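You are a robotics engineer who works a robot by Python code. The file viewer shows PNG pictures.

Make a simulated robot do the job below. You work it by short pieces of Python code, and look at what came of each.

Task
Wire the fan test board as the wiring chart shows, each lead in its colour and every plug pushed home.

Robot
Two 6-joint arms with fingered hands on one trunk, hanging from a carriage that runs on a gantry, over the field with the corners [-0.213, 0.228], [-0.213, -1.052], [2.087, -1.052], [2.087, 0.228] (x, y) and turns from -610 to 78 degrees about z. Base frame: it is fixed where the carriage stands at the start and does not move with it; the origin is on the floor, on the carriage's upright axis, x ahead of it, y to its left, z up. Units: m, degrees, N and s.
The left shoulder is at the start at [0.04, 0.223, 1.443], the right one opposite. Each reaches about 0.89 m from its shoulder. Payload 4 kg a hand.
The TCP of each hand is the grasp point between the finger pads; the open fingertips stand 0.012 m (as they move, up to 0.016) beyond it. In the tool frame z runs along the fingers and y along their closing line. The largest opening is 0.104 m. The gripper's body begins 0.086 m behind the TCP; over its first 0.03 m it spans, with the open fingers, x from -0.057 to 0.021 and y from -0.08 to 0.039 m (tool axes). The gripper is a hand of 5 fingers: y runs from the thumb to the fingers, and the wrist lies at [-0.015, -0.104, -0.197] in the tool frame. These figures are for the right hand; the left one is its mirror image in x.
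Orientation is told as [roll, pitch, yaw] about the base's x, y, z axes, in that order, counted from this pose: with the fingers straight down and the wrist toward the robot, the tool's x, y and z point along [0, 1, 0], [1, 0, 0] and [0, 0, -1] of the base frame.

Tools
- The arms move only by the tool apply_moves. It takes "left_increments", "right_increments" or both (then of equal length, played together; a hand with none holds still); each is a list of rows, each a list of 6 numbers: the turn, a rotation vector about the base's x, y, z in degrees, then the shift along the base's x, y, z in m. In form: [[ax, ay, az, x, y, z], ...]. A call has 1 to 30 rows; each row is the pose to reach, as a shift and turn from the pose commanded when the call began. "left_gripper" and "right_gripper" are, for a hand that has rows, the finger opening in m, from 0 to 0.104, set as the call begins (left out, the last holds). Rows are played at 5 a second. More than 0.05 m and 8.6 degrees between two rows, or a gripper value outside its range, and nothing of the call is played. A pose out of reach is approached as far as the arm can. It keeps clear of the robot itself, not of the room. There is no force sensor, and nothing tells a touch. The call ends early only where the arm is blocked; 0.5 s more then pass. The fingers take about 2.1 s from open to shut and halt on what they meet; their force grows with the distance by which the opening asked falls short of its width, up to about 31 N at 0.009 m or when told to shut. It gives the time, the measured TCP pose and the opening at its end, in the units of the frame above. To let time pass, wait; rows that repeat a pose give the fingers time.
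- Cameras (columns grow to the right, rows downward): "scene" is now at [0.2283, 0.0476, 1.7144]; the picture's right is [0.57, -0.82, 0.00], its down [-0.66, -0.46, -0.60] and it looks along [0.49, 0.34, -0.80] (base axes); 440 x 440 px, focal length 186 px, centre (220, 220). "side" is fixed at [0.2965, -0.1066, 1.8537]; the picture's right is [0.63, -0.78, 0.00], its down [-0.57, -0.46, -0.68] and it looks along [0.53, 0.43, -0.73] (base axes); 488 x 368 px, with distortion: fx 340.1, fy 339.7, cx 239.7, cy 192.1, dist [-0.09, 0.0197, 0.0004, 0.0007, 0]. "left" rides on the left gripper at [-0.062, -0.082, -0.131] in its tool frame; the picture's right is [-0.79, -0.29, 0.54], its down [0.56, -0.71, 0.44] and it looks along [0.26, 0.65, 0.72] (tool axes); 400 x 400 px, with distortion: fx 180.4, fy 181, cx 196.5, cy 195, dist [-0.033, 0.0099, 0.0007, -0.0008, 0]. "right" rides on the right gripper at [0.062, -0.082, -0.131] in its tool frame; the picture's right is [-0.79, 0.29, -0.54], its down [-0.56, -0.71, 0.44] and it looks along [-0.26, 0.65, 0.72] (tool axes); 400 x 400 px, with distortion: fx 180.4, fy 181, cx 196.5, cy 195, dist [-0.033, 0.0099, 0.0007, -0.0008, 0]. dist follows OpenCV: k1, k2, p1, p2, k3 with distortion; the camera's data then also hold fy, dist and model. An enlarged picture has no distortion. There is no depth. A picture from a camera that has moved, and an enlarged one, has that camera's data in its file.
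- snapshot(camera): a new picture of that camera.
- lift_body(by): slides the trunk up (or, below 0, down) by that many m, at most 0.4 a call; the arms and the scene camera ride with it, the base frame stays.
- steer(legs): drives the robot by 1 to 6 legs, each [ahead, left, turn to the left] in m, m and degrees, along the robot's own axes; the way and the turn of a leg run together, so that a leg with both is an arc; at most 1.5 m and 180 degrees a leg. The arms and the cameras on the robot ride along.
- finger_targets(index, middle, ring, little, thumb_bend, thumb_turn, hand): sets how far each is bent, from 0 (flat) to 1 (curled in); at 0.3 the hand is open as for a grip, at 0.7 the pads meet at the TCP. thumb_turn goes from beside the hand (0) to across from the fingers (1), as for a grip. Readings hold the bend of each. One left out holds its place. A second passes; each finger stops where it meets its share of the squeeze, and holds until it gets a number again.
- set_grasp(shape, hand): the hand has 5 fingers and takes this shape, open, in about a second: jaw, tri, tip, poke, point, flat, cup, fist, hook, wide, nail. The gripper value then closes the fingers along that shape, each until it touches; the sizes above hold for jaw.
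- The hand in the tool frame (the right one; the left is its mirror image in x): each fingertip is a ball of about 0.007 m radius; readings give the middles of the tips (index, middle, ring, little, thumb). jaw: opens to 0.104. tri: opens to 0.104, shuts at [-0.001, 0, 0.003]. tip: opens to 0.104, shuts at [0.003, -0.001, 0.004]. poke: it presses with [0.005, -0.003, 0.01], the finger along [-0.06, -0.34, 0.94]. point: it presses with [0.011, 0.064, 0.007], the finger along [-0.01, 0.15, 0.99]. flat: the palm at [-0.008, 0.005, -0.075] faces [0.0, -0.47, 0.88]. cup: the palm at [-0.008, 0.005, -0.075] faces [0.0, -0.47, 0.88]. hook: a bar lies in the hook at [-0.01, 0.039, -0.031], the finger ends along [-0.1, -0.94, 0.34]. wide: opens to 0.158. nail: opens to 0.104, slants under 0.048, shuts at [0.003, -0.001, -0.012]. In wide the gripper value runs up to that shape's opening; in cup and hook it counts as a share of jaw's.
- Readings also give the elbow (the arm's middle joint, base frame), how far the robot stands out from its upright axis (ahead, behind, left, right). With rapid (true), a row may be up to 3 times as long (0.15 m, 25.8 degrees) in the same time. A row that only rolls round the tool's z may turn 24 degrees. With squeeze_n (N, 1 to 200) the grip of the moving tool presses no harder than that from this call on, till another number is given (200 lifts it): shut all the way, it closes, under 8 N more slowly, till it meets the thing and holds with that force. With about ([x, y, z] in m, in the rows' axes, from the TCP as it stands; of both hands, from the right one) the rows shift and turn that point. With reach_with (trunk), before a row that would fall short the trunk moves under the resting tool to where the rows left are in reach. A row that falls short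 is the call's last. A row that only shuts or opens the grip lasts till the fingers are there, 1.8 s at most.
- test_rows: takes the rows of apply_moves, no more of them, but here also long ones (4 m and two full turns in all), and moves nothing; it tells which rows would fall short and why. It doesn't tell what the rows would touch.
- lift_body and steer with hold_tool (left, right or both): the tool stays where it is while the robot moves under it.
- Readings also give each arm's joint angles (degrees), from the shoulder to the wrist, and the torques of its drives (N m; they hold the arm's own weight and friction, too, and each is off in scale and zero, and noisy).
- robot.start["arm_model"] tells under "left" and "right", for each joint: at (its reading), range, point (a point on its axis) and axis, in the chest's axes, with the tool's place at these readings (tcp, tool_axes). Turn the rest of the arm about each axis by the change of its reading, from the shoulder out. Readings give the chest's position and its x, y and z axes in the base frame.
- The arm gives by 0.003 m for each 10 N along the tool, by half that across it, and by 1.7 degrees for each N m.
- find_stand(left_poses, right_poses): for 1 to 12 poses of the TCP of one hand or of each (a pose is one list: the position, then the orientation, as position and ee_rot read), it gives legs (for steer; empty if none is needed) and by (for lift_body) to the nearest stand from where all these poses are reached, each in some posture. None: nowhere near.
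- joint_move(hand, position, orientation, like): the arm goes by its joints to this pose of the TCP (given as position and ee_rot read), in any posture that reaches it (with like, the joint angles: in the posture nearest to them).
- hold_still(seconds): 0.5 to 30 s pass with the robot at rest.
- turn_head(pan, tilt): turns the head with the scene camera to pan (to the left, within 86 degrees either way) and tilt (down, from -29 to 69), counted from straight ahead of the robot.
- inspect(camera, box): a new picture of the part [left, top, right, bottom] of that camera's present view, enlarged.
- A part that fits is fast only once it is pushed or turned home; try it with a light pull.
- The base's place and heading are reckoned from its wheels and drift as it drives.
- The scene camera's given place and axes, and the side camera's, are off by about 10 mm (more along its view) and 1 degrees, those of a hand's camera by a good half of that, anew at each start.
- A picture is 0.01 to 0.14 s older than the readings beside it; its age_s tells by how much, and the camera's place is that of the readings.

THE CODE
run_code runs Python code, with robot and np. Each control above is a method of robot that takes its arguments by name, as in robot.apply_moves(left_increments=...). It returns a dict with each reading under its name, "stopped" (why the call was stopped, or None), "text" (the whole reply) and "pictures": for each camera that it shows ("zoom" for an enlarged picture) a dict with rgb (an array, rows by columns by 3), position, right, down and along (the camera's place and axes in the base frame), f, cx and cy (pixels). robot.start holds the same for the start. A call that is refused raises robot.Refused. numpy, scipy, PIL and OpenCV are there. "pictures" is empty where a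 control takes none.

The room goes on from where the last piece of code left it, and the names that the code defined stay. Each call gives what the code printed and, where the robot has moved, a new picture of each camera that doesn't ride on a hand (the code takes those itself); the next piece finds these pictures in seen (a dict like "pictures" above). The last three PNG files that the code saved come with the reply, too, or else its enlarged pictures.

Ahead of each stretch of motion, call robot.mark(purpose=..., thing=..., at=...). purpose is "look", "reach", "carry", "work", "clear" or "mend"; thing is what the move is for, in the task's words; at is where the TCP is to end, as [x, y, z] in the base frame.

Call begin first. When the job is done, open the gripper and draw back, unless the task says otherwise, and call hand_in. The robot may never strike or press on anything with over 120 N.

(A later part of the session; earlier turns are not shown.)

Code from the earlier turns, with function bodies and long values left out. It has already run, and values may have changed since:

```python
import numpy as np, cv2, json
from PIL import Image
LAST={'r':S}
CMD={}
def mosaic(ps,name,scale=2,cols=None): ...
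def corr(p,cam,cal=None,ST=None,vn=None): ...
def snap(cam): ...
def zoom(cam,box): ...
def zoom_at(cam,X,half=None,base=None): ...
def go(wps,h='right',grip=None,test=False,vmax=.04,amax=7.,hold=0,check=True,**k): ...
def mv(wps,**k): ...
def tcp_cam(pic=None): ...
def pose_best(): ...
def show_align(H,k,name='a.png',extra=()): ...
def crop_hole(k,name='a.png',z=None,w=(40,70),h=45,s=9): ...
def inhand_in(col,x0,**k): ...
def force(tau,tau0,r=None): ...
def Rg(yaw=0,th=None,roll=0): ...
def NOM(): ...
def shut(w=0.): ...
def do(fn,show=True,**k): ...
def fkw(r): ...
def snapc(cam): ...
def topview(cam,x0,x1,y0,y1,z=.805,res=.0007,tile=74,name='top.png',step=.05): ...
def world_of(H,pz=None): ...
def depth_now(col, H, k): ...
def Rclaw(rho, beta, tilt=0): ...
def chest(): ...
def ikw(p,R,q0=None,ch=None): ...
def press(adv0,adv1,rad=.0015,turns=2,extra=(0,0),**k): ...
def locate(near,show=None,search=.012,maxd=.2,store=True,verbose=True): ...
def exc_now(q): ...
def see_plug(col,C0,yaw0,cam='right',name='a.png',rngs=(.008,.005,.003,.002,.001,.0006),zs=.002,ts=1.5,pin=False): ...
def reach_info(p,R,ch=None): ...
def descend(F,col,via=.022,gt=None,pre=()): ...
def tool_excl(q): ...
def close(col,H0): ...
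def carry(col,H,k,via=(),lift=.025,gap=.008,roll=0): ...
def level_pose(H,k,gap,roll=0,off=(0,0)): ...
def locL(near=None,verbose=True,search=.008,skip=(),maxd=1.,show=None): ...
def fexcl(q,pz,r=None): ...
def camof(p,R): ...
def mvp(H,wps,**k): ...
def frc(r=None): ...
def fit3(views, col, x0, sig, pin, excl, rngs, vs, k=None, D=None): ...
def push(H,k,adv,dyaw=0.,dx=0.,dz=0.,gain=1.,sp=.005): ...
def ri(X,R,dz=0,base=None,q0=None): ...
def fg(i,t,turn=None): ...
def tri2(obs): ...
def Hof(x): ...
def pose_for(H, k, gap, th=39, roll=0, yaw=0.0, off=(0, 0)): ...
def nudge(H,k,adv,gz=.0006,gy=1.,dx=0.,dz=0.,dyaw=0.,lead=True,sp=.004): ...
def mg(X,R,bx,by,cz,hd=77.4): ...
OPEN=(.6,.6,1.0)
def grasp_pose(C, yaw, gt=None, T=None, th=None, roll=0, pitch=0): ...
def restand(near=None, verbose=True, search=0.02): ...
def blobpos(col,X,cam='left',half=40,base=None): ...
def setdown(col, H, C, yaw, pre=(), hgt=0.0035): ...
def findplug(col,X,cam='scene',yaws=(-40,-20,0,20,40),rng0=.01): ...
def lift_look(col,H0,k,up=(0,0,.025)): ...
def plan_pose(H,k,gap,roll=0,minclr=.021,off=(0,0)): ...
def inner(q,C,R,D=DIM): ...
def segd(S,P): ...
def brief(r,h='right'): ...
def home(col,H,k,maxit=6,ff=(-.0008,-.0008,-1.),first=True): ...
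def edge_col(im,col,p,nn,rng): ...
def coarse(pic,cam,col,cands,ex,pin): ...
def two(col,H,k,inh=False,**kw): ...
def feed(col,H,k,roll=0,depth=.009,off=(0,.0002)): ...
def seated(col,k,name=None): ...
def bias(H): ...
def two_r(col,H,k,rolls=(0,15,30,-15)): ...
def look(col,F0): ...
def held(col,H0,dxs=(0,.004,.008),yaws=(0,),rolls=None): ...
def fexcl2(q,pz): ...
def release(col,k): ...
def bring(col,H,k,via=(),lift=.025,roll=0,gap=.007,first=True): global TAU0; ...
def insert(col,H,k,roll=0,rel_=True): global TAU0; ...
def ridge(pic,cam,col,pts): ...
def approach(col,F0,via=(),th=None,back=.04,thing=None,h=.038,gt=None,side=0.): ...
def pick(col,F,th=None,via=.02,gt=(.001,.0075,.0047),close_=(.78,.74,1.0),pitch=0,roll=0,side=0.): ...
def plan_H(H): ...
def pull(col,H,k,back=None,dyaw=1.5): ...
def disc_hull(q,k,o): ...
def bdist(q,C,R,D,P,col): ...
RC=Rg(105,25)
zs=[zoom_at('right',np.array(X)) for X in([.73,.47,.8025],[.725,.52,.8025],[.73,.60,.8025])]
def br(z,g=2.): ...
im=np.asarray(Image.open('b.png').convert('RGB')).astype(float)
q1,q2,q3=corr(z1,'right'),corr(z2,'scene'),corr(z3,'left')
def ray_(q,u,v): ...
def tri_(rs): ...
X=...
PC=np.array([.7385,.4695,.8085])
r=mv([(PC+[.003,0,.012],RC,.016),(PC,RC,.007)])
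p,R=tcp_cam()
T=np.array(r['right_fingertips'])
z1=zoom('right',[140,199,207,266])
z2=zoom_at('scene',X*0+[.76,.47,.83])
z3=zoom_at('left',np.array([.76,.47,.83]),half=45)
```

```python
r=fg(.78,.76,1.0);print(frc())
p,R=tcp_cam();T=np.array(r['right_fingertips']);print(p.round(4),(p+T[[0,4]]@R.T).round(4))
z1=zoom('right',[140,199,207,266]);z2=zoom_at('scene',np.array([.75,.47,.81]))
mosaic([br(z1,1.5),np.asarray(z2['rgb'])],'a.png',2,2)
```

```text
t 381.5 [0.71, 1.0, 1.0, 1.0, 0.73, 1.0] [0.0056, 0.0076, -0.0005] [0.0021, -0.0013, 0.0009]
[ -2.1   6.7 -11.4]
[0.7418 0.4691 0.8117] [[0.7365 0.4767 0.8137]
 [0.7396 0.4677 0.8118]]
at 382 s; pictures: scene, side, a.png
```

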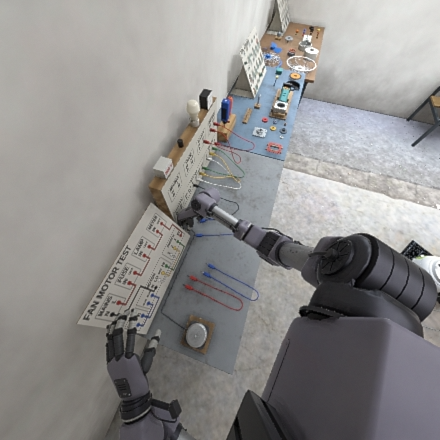

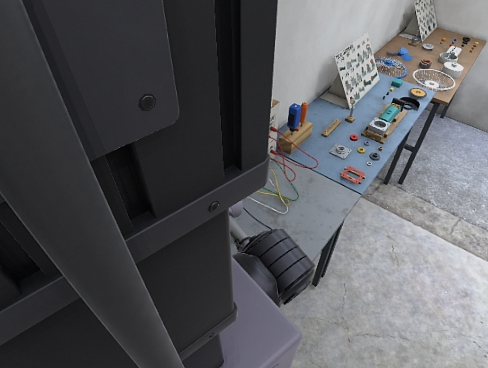

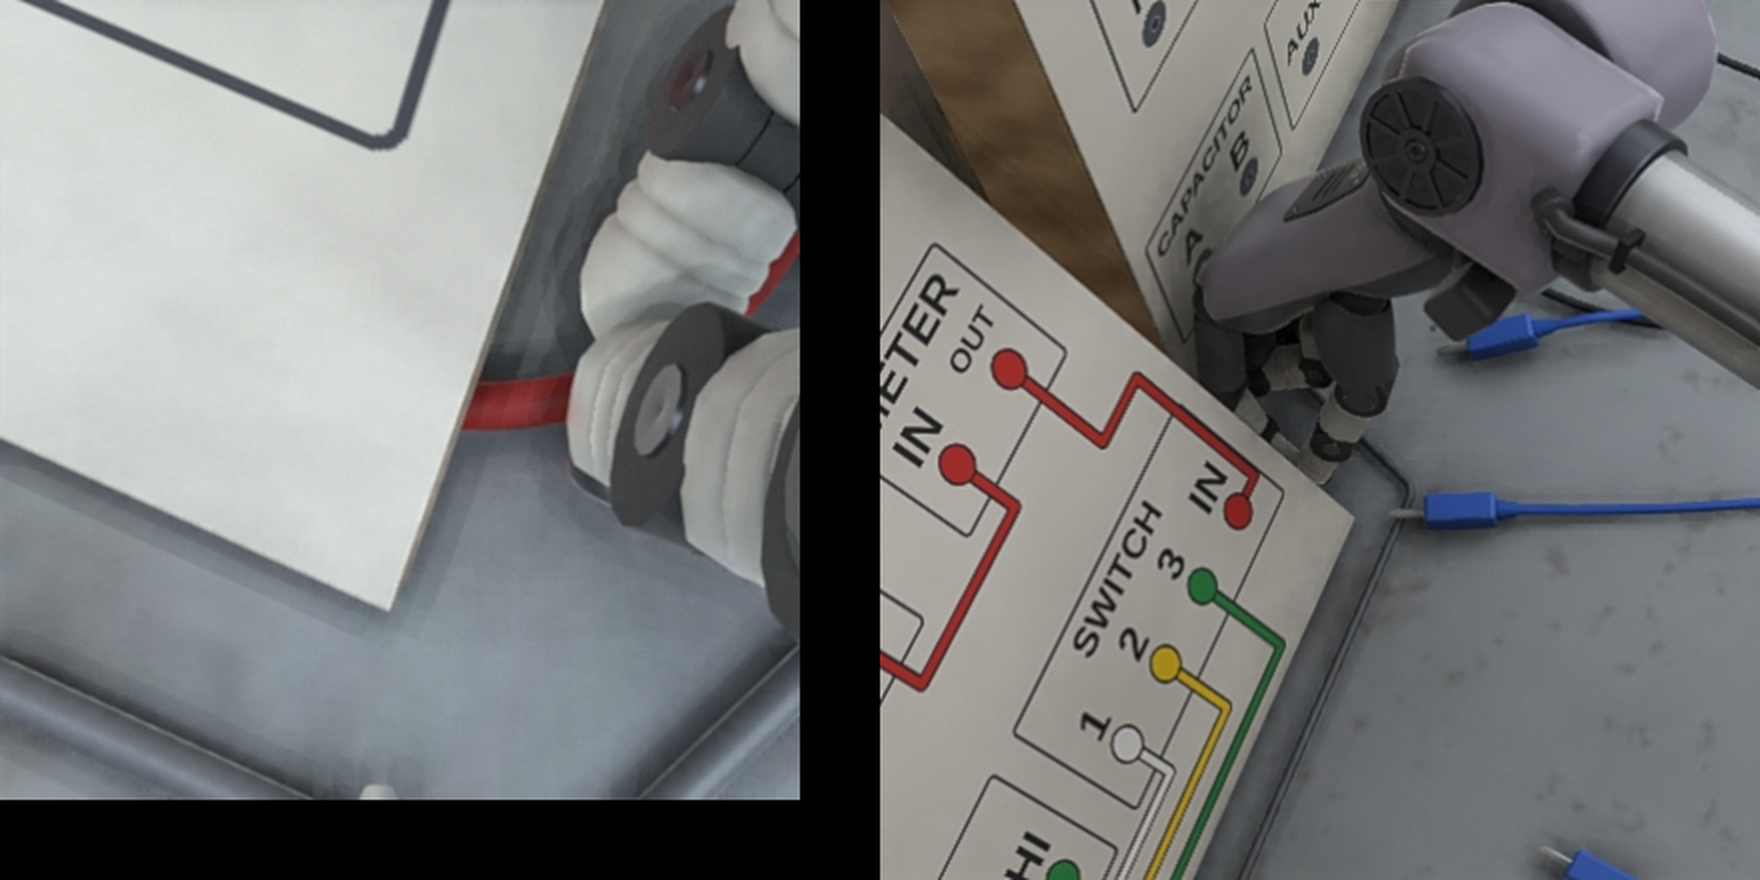

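```python
p,R=pose_best()
robot.mark(purpose='work',thing='red lead, slide it out from behind the chart',at=[.768,.449,.811])
r=mv([(p+[.008,-.005,.0012],R,.007),(p+[.027,-.020,.0012],R,.009)]);print(frc(),r['right_bend'])
p,R=tcp_cam();T=np.array(r['right_fingertips']);print(p.round(4),(p+T[[0,4]]@R.T).round(4))
z1=zoom('right',[110,170,230,290]);z2=zoom_at('scene',np.array([.75,.47,.81]))
mosaic([br(z1,1.5),np.asarray(z2['rgb'])],'a.png',2,2)
```

```text
t 383.3  [0.7636, 0.4492, 0.8097] [24.2, 5.2, 93.1] chest 1.359
  off mm [-4.8  0.3 -3.2] deg [ 0.07  0.28 -0.16] rows 6
[ 1.7  0.6 -5.5] [0.71, 1.0, 1.0, 1.0, 0.74, 1.0]
[0.7652 0.4505 0.8107] [[0.7588 0.459  0.8114]
 [0.7637 0.4501 0.8115]]
at 383 s; pictures: scene, side, a.png
```

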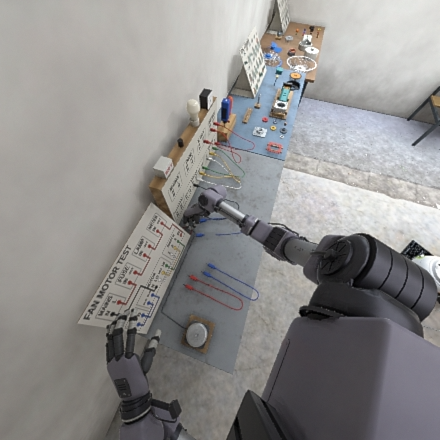

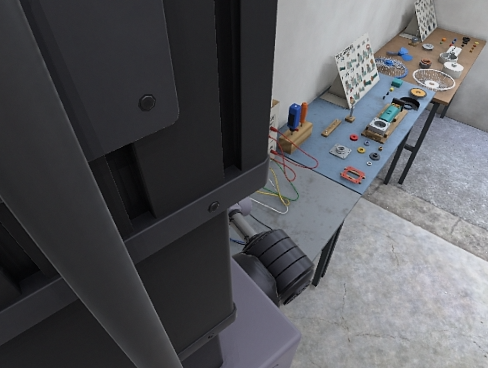

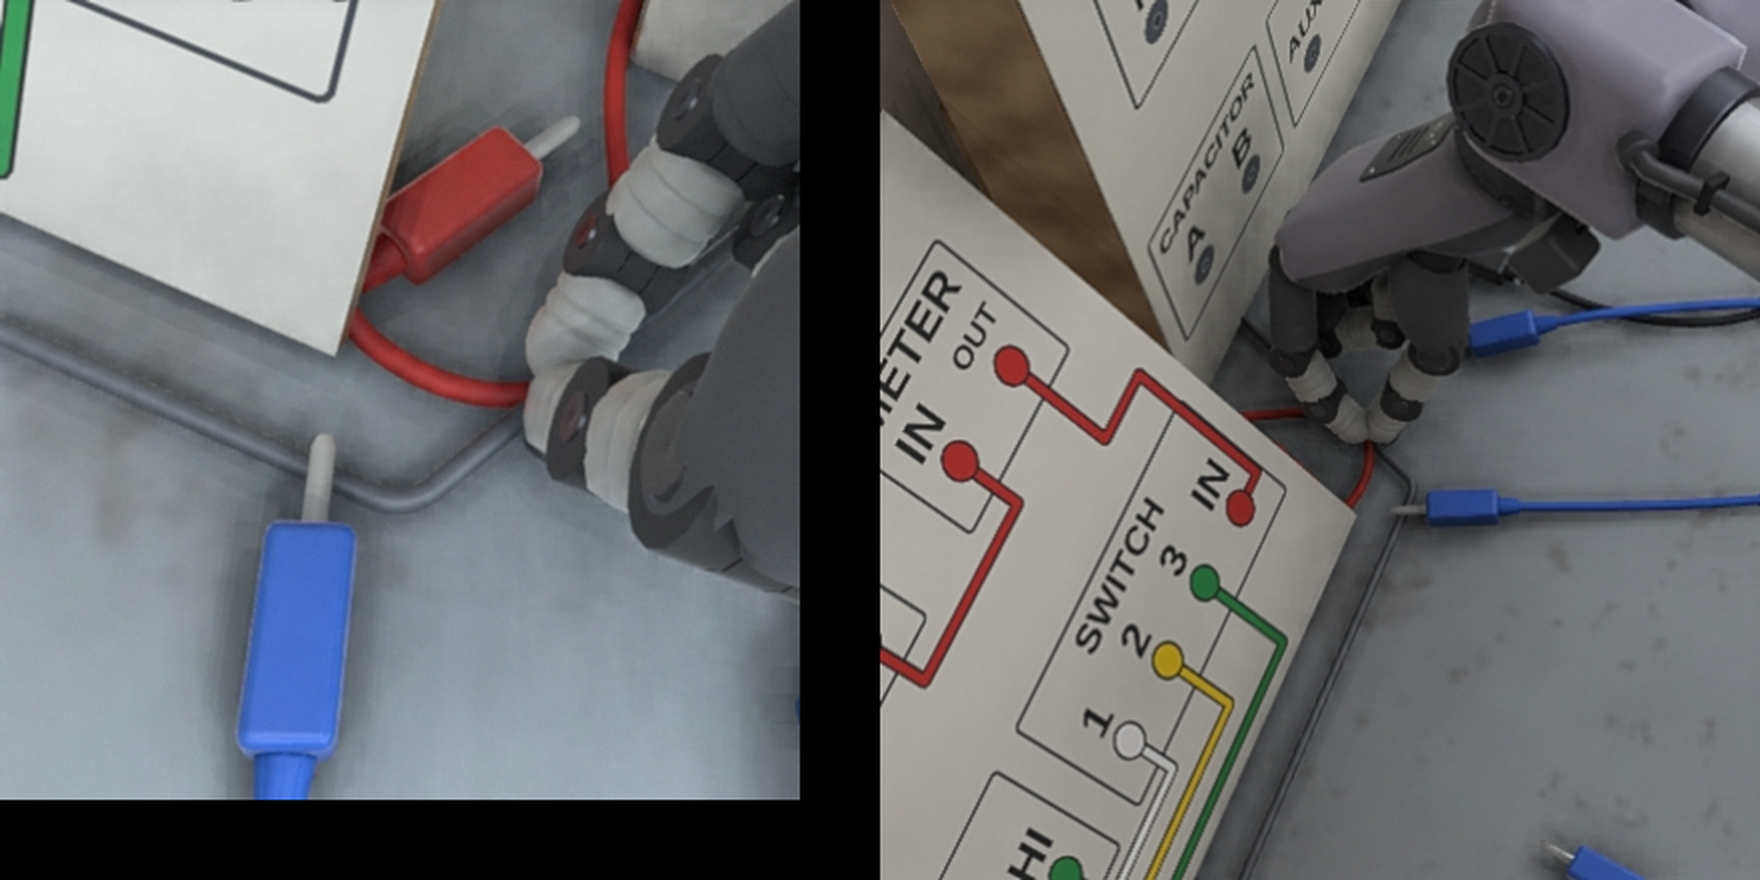

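```python
p,R=pose_best()
robot.mark(purpose='work',thing='red lead, slide it out from behind the chart',at=[.79,.40,.811])
r=mv([(p+[.014,-.016,0],R,.011),(p+[.026,-.05,0],R,.012)]);print(frc(),r['right_bend'])
p,R=tcp_cam();T=np.array(r['right_fingertips']);print(p.round(4),(p+T[[0,4]]@R.T).round(4))
z1=zoom('right',[90,140,230,280]);z2=zoom_at('scene',np.array([.76,.45,.81]))
mosaic([br(z1,1.5),np.asarray(z2['rgb'])],'a.png',2,2)
```

```text
t 385.1  [0.7908, 0.3992, 0.8094] [24.1, 5.2, 93.1] chest 1.359
  off mm [-0.2 -1.1 -1.3] deg [ 0.04 -0.27 -0.09] rows 7
[ 2.9 -3.4 -4.8] [0.71, 1.0, 1.0, 1.0, 0.74, 1.0]
[0.7927 0.3995 0.8098] [[0.7863 0.4081 0.8105]
 [0.7917 0.3999 0.81  ]]
at 385 s; pictures: scene, side, a.png
```

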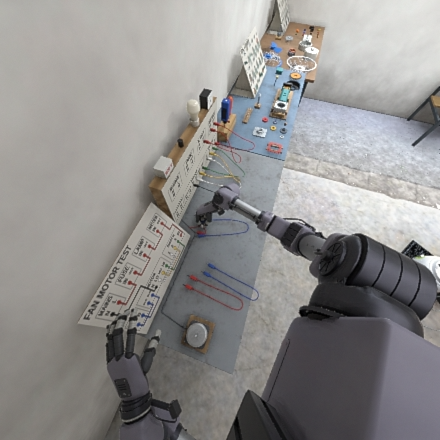

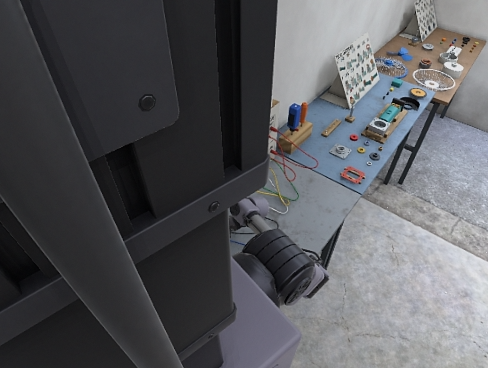

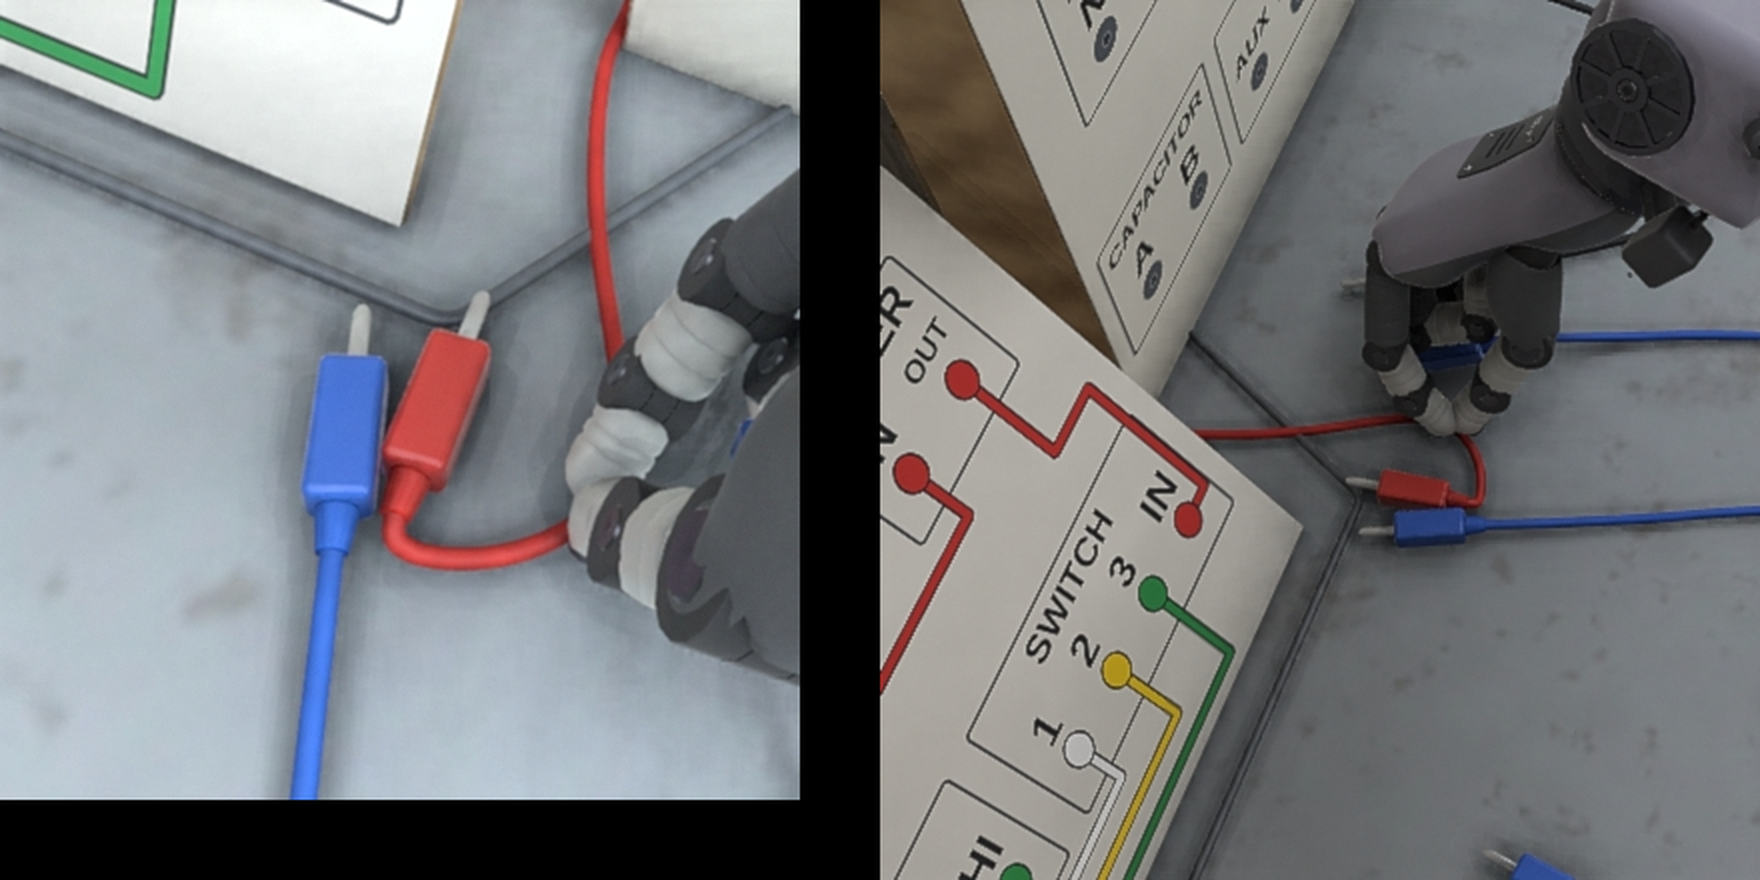

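```python
tv=topview('scene',.62,1.02,.14,.56,res=.0004,name='b.png',step=.02)
tv=topview('right',.66,.90,.20,.56,z=.804,res=.0004,tile=100,name='a.png',step=.02)
```

```text
at 385 s; pictures: b.png, a.png
```

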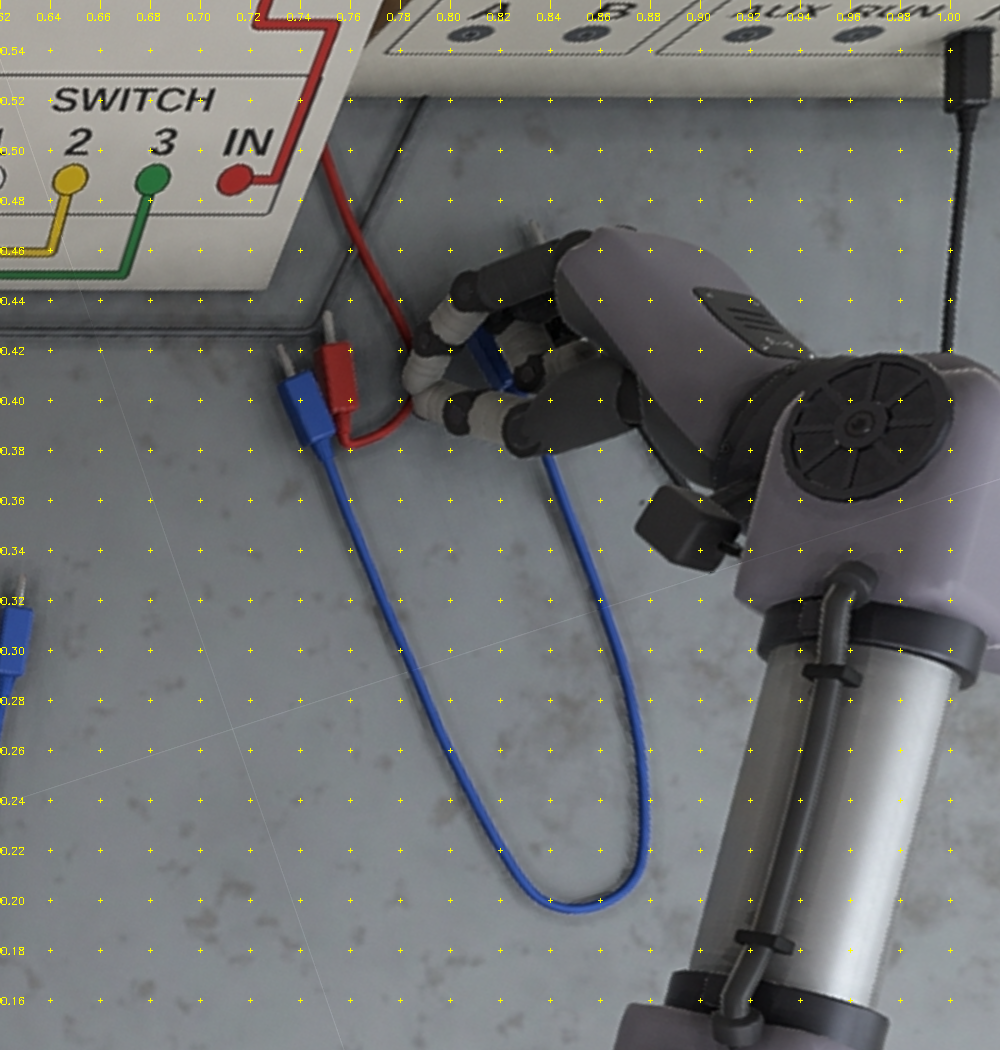

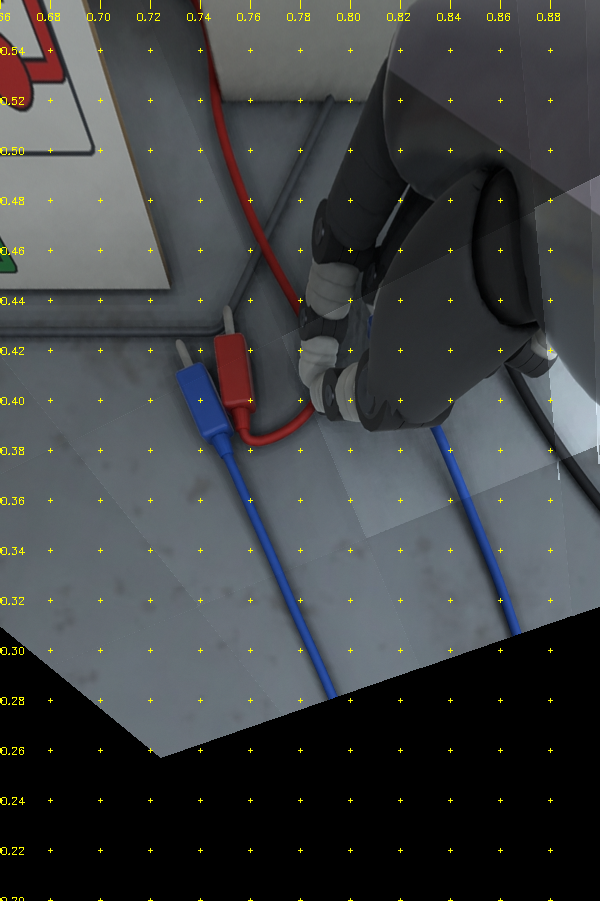

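```python
p,R=pose_best()
robot.mark(purpose='work',thing='red lead, slide its plug to free bench',at=[.841,.322,.811])
r=mv([(p+[.018,-.034,0],R,.016),(p+[.049,-.078,0],R,.016)]);print(frc(),r['right_bend'])
p,R=tcp_cam();T=np.array(r['right_fingertips']);print(p.round(4),(p+T[[0,4]]@R.T).round(4))
tv=topview('right',.68,.92,.24,.58,z=.804,res=.0004,tile=100,name='a.png',step=.02)
```

```text
t 387.1  [0.8397, 0.3229, 0.8098] [24.2, 5.2, 93.1] chest 1.359
  off mm [-1.9  1.4 -0. ] deg [ 0.04  0.01 -0.14] rows 8
[ 7.3 -9.2 -3.3] [0.71, 1.0, 1.0, 1.0, 0.74, 1.0]
[0.8404 0.3244 0.8108] [[0.834  0.333  0.8115]
 [0.8394 0.3248 0.811 ]]
at 387 s; pictures: scene, side, a.png
```

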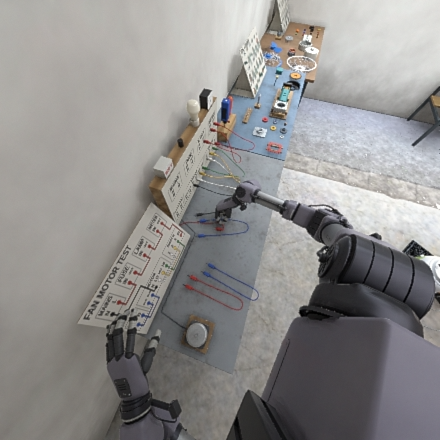

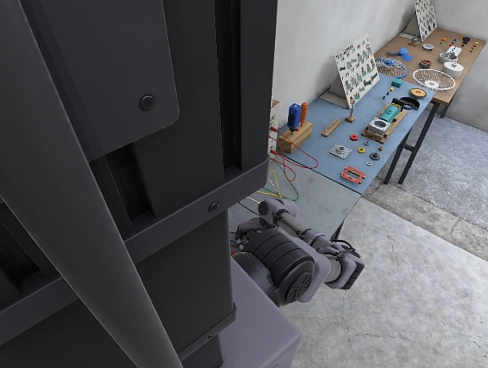

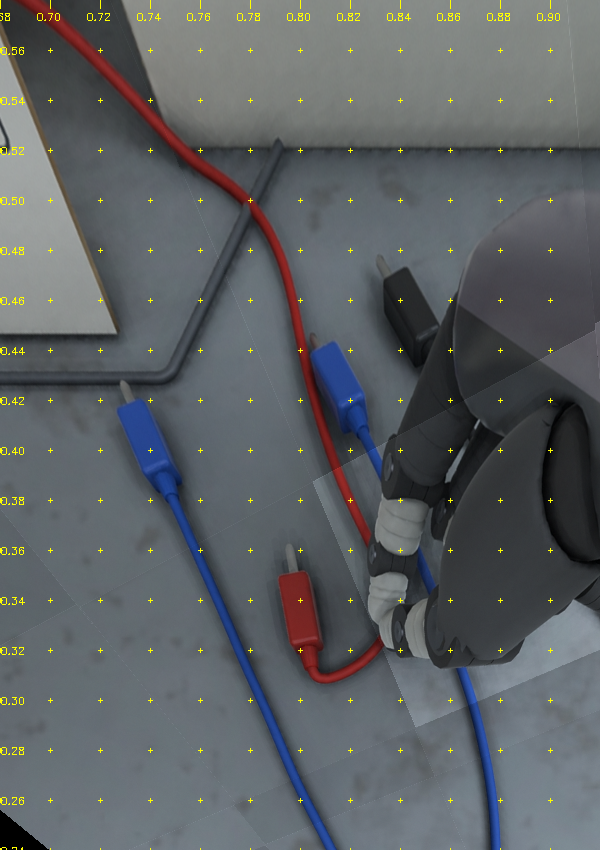

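```python
robot.mark(purpose='clear',thing='red lead, let go of the cord',at=[.838,.32,.84])
r=fg(*OPEN)
F0=findplug('r',[.80,.336],'right',yaws=(-10,10,30))
mosaic([F0['vis'][0],snap('right')],'a.png',1.3)
```

```text
t 388.4 [0.68, 1.0, 1.0, 1.0, 0.58, 1.0] [0.0076, 0.0134, 0.0021] [-0.001, -0.024, 0.0031]
found [0.8018 0.3304 0.8066] [11.9  0.1 -1.3] [(111, 0, 0.04)]
at 388 s; pictures: scene, side, a.png
```

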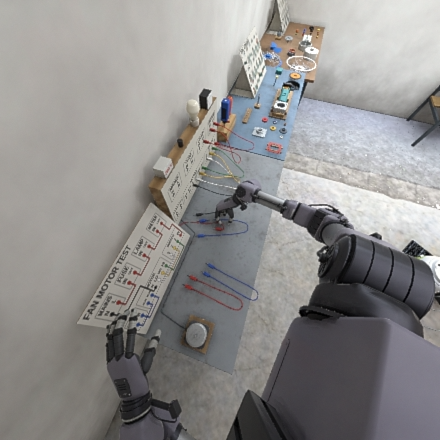

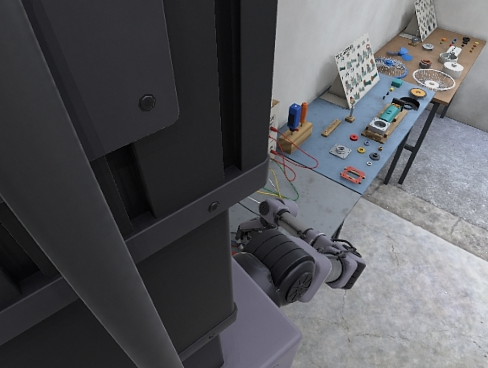

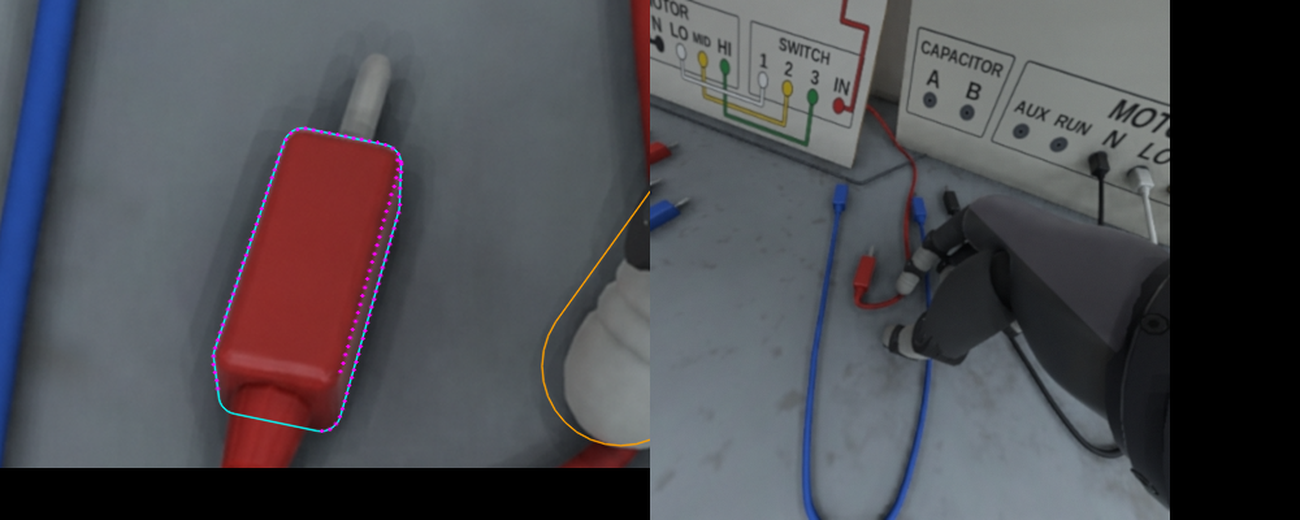

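```python
print(mg(F0['C'],Rg(12),.33,.045,1.359))
F=approach('r',F0,back=.022,gt=(-.001,.007,.004),thing='red lead, plug');print(LAST['r']['right_bend'],LAST['r']['right_fingertips'][0],LAST['r']['right_fingertips'][4])
mosaic([F['vis'][0],snap('right')],'a.png',1.3)
```

```text
36
t 392.5  [0.8076, 0.2973, 0.8424] [35.3, 7.5, 1.5] chest 1.359
  off mm [-2.1 -0.2 -1.1] deg [ 0.01 -0.1   0.05] rows 18
plug [0.8026 0.3313 0.8057] [20.3 -0.1 -0.5] [(112, 0, 0.01)]
[0.6, 1.0, 1.0, 1.0, 0.6, 1.0] [0.0063, 0.0195, 0.0047] [0.0006, -0.0203, 0.003]
at 392 s; pictures: scene, side, a.png
```

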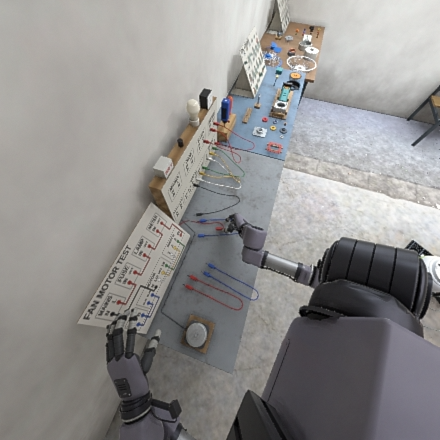

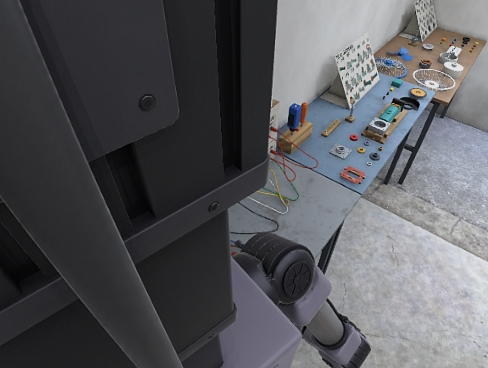

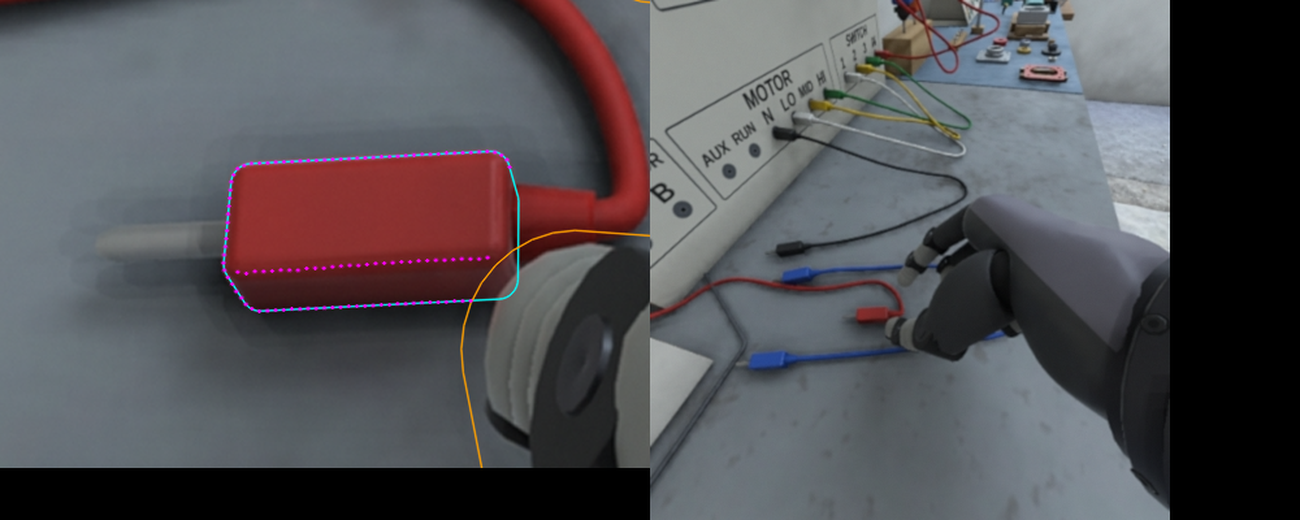

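```python
Hc=pick('r',F)
mosaic([Hc['vis'][0],snap('right')],'a.png',1.3)
for X_,yw in(([.86,.20,1.05],10),([.88,.15,1.15],5),([.90,.12,1.2],0),([.90,.08,1.15],0),([1.0,.22,1.15],0),([1.07,.38,1.05],-5),([1.07,.49,1.0],-5)): print(X_,mg(X_,Rg(yw),.33,.045,1.359))
```

```text
t 393.8  [0.806, 0.3189, 0.8121] [35.2, 7.5, 9.3] chest 1.359
  off mm [ 0.6 -0.7 -1. ] deg [-0.08 -0.11 -0.56] rows 5
open [ 0.4  3.9 -7.7] [ 0.3  0.2 -0.5] [(118, 42, 0.02)]
t 394.9 [0.66, 1.0, 1.0, 1.0, 0.7, 1.0] [0.0075, 0.014, 0.0021] [-0.0004, -0.0055, 0.0025]
held [ 5.5  2.6 -7.5] [ 3.9  0.5 -3.8] [(66, 44, 0.02)]
[0.86, 0.2, 1.05] -1
[0.88, 0.15, 1.15] -1
[0.9, 0.12, 1.2] -1
[0.9, 0.08, 1.15] -1
[1.0, 0.22, 1.15] -1
[1.07, 0.38, 1.05] 44
[1.07, 0.49, 1.0] 48
at 395 s; pictures: scene, side, a.png
```

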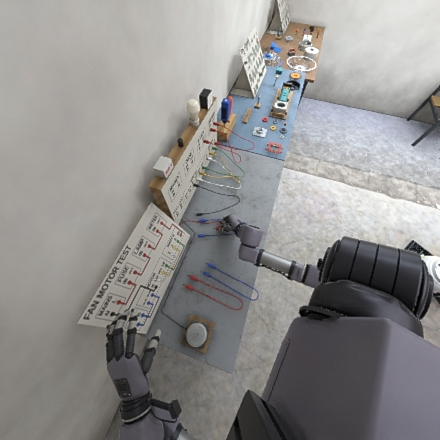

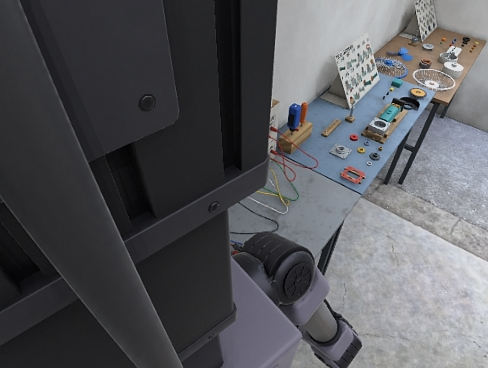

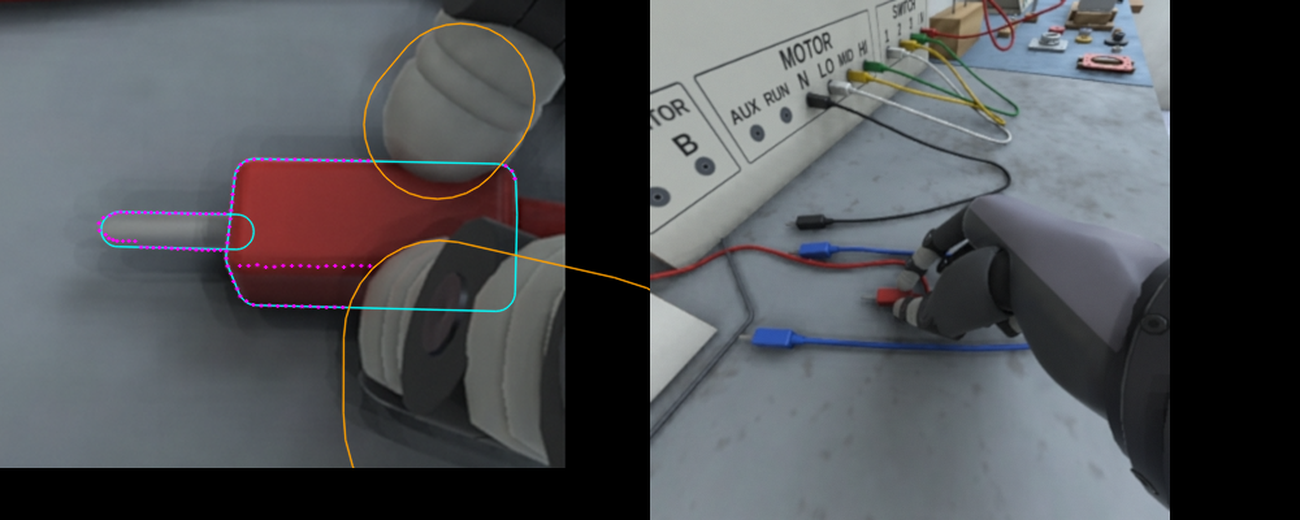

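```python
for X_ in([.84,.25,.90],[.87,.17,.95],[.90,.10,.95],[.92,.03,.95],[.92,0,.90],[.90,.10,1.05],[.92,.12,1.10],[1.0,.12,1.02],[1.06,.22,1.03],[1.07,.33,1.02]):
    print(X_,[(yw,th,mg(X_,Rg(yw,th),.33,.045,1.359)) for yw,th in((0,36),(20,36),(20,20),(40,36),(40,20),(60,30))])
mosaic([snap('right')],'a.png',1)
```

```text
[0.84, 0.25, 0.9] [(0, 36, 23), (20, 36, 14), (20, 20, 20), (40, 36, -1), (40, 20, 12), (60, 30, -1)]
[0.87, 0.17, 0.95] [(0, 36, -1), (20, 36, -1), (20, 20, -1), (40, 36, -1), (40, 20, -1), (60, 30, -1)]
[0.9, 0.1, 0.95] [(0, 36, -1), (20, 36, -1), (20, 20, -1), (40, 36, -1), (40, 20, -1), (60, 30, -1)]
[0.92, 0.03, 0.95] [(0, 36, -1), (20, 36, -1), (20, 20, -1), (40, 36, -1), (40, 20, -1), (60, 30, -1)]
[0.92, 0, 0.9] [(0, 36, -1), (20, 36, -1), (20, 20, -1), (40, 36, -1), (40, 20, -1), (60, 30, -1)]
[0.9, 0.1, 1.05] [(0, 36, -1), (20, 36, -1), (20, 20, -1), (40, 36, -1), (40, 20, -1), (60, 30, -1)]
[0.92, 0.12, 1.1] [(0, 36, -1), (20, 36, -1), (20, 20, -1), (40, 36, -1), (40, 20, -1), (60, 30, -1)]
[1.0, 0.12, 1.02] [(0, 36, -1), (20, 36, -1), (20, 20, -1), (40, 36, -1), (40, 20, -1), (60, 30, -1)]
[1.06, 0.22, 1.03] [(0, 36, -1), (20, 36, -1), (20, 20, -1), (40, 36, -1), (40, 20, -1), (60, 30, -1)]
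[1.07, 0.33, 1.02] [(0, 36, -1), (20, 36, -1), (20, 20, -1), (40, 36, -1), (40, 20, -1), (60, 30, 28)]
at 395 s; pictures: a.png
```

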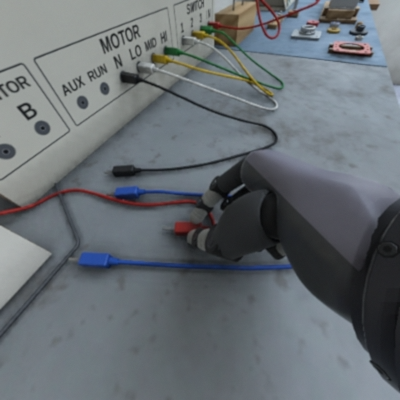

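```python
print(LAST['r']['right_joint angles'] if 'right_joint angles' in LAST['r'] else [k for k in LAST['r']])
print([(j['range']) for j in robot.start['arm_model']['right']['joints']] if 'joints' in robot.start['arm_model']['right'] else robot.start['arm_model']['right'])
CMD['right']=pose_best()
for W in([([.84,.25,.90],20,36),([.90,.10,1.05],20,36)],[([.84,.25,.90],10,30),([.92,.0,.92],-10,20)],[([.82,.30,.90],10,36),([.86,.30,1.25],0,36)],[([.84,.27,.90],20,36),([.90,.22,1.18],20,25)],[([.84,.27,.90],0,30),([.90,.15,1.12],-30,25)]):
    print(W,go([(np.array(x),Rg(y,t),.05) for x,y,t in W],test=True))
mosaic([snap('right')],'a.png',1)
```

```text
[-26.7, 18.2, 0.0, 102.2, -15.3, -40.2, 104.4]
{'at': [26.64, -14.06, 0.0, 65.81, 162.87, 56.36, -172.46], 'range': [[-66.0, 170.0], [-23.0, 147.0], [0.0, 0.0], [2.0, 144.0], [-164.0, 164.0], [-115.0, 115.0], [-172.0, 172.0]], 'point': [[0.04, -0.1524, 0.0], [0.04, -0.223, 0.0], [0.0849, -0.1979, -0.0895], [0.2167, -0.1394, -0.2848], [0.3159, -0.1228, -0.309], [0.5186, -0.0398, -0.3027], [0.5517, -0.0402, -0.3466]], 'axis': [[0.0, -1.0, 0.0], [-0.8938, 0.0, -0.4484], [0.0, 0.0, 0.0], [0.1089, -0.97, -0.2171], [0.9936, 0.0995, 0.0538], [-0.0951, 0.9923, -0.0796], [0.6015, -0.0065, -0.7989]], 'slides': [False, False, False, False, False, False, False], 'tcp': [0.6231, -0.026, -0.5], 'tool_axes': [[0.0098, 1.0, -0.0007], [1.0, -0.0098, -0.0004], [-0.0004, -0.0007, -1.0]]}
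[([0.84, 0.25, 0.9], 20, 36), ([0.9, 0.1, 1.05], 20, 36)] ('right hand would fall short: row 4, 5, 6, 7, 8, 9 (row 4: joint 6 at its end (1 is at the shoulder); short by 0.011 m and 0.0 degrees; the last pose is in reach with the trunk moved by 0.25 m; with reach_with the robot looks for a place from which the rows are in reach)\nright fingertips at the last pose, as now bent (base frame): [[0.914, 0.107, 1.05], [0.911, 0.057, 1.092], [0.911, 0.04, 1.087], [0.911, 0.024, 1.083], [0.895, 0.099, 1.048]]', 9)
[([0.84, 0.25, 0.9], 10, 30), ([0.92, 0.0, 0.92], -10, 20)] ('right hand would fall short: row 6, 7, 8, 9, 10 (row 6: joint 1 at its end (1 is at the shoulder); short by 0.047 m and 4.0 degrees; the last pose is in reach with the trunk moved by 0.15 m; with reach_with the robot looks for a place from which the rows are in reach)\nright fingertips at the last pose, as now bent (base frame): [[0.937, 0.0, 0.919], [0.912, -0.029, 0.972], [0.902, -0.045, 0.972], [0.894, -0.06, 0.972], [0.917, 0.001, 0.917]]', 10)
[([0.82, 0.3, 0.9], 10, 36), ([0.86, 0.3, 1.25], 0, 36)] ("right hand would fall short: row 6, 7, 8, 9, 10, 11 (row 6: the arm can't take that pose from this posture; short by 0.041 m and 1.0 degrees; the last pose is in reach with the trunk moved by -0.15 m; with reach_with the robot looks for a place from which the rows are in reach)\nright fingertips at the last pose, as now bent (base frame): [[0.876, 0.302, 1.25], [0.856, 0.256, 1.292], [0.85, 0.24, 1.287], [0.844, 0.225, 1.283], [0.856, 0.301, 1.248]]", 11)
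[([0.84, 0.27, 0.9], 20, 36), ([0.9, 0.22, 1.18], 20, 25)] ("right hand would fall short: row 4, 5, 6, 7, 8, 9, 10 (row 4: the arm can't take that pose from this posture; short by 0.015 m and 0.0 degrees; the last pose is in reach with the trunk moved by -0.3 m; with reach_with the robot looks for a place from which the rows are in reach)\nright fingertips at the last pose, as now bent (base frame): [[0.913, 0.228, 1.179], [0.908, 0.186, 1.229], [0.908, 0.168, 1.228], [0.908, 0.151, 1.226], [0.895, 0.219, 1.177]]", 10)
[([0.84, 0.27, 0.9], 0, 30), ([0.9, 0.15, 1.12], -30, 25)] ("right hand would fall short: row 6, 7, 8, 9, 10 (row 6: the arm can't take that pose from this posture; short by 0.014 m and 1.0 degrees; the last pose is in reach with the trunk moved by 0.2 m; with reach_with the robot looks for a place from which the rows are in reach)\nright fingertips at the last pose, as now bent (base frame): [[0.916, 0.144, 1.119], [0.881, 0.122, 1.169], [0.866, 0.11, 1.168], [0.854, 0.099, 1.166], [0.898, 0.153, 1.117]]", 10)
at 395 s; pictures: scene, side, a.png
```

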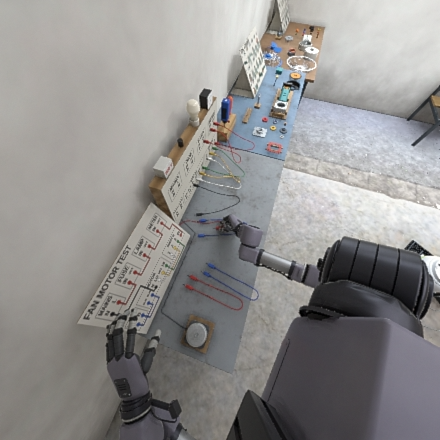

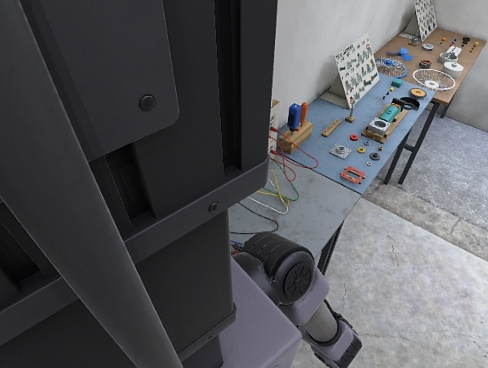

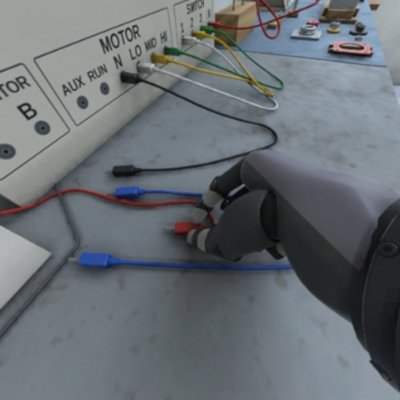

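```python
p,R=tcp_cam()
for X_ in([.845,.235,.90],[.85,.225,.89],[.85,.22,.87]): print([mg(X_,Rg(y,t),.33,.045,1.359) for y,t in((0,36),(0,30),(10,30),(-10,30))])
for cz in(1.42,1.46,1.5): print(cz,mg([1.071,.495,1.004],Rg(-7),.33,.045,cz),mg([.981,.495,1.004],Rg(-7),.33,.045,cz),mg([.80,.34,.81],Rg(60),.33,.045,cz))
wps=[(p+[.002,-.004,.025],R,.018),(np.array([.845,.235,.895]),Rg(0,32),.03)]
robot.mark(purpose='carry',thing='red lead, draw it out from behind the chart',at=[.845,.235,1.15])
r=mv(wps)
tv=topview('scene',.62,1.02,.14,.62,res=.0005,name='b.png',step=.02)
mosaic([snap('right'),snap('left')],'a.png',2)
```

```text
[21, 21, 19, 21]
[20, 23, 17, 23]
[21, 24, 19, 26]
1.42 46 46 25
1.46 37 44 23
1.5 25 42 22
t 396.8  [0.8442, 0.2332, 0.8962] [31.3, 6.8, -10.7] chest 1.359
  off mm [-0.9 -1.8  1.2] deg [-0.04 -0.04  0.27] rows 7
at 397 s; pictures: scene, side, b.png, a.png
```

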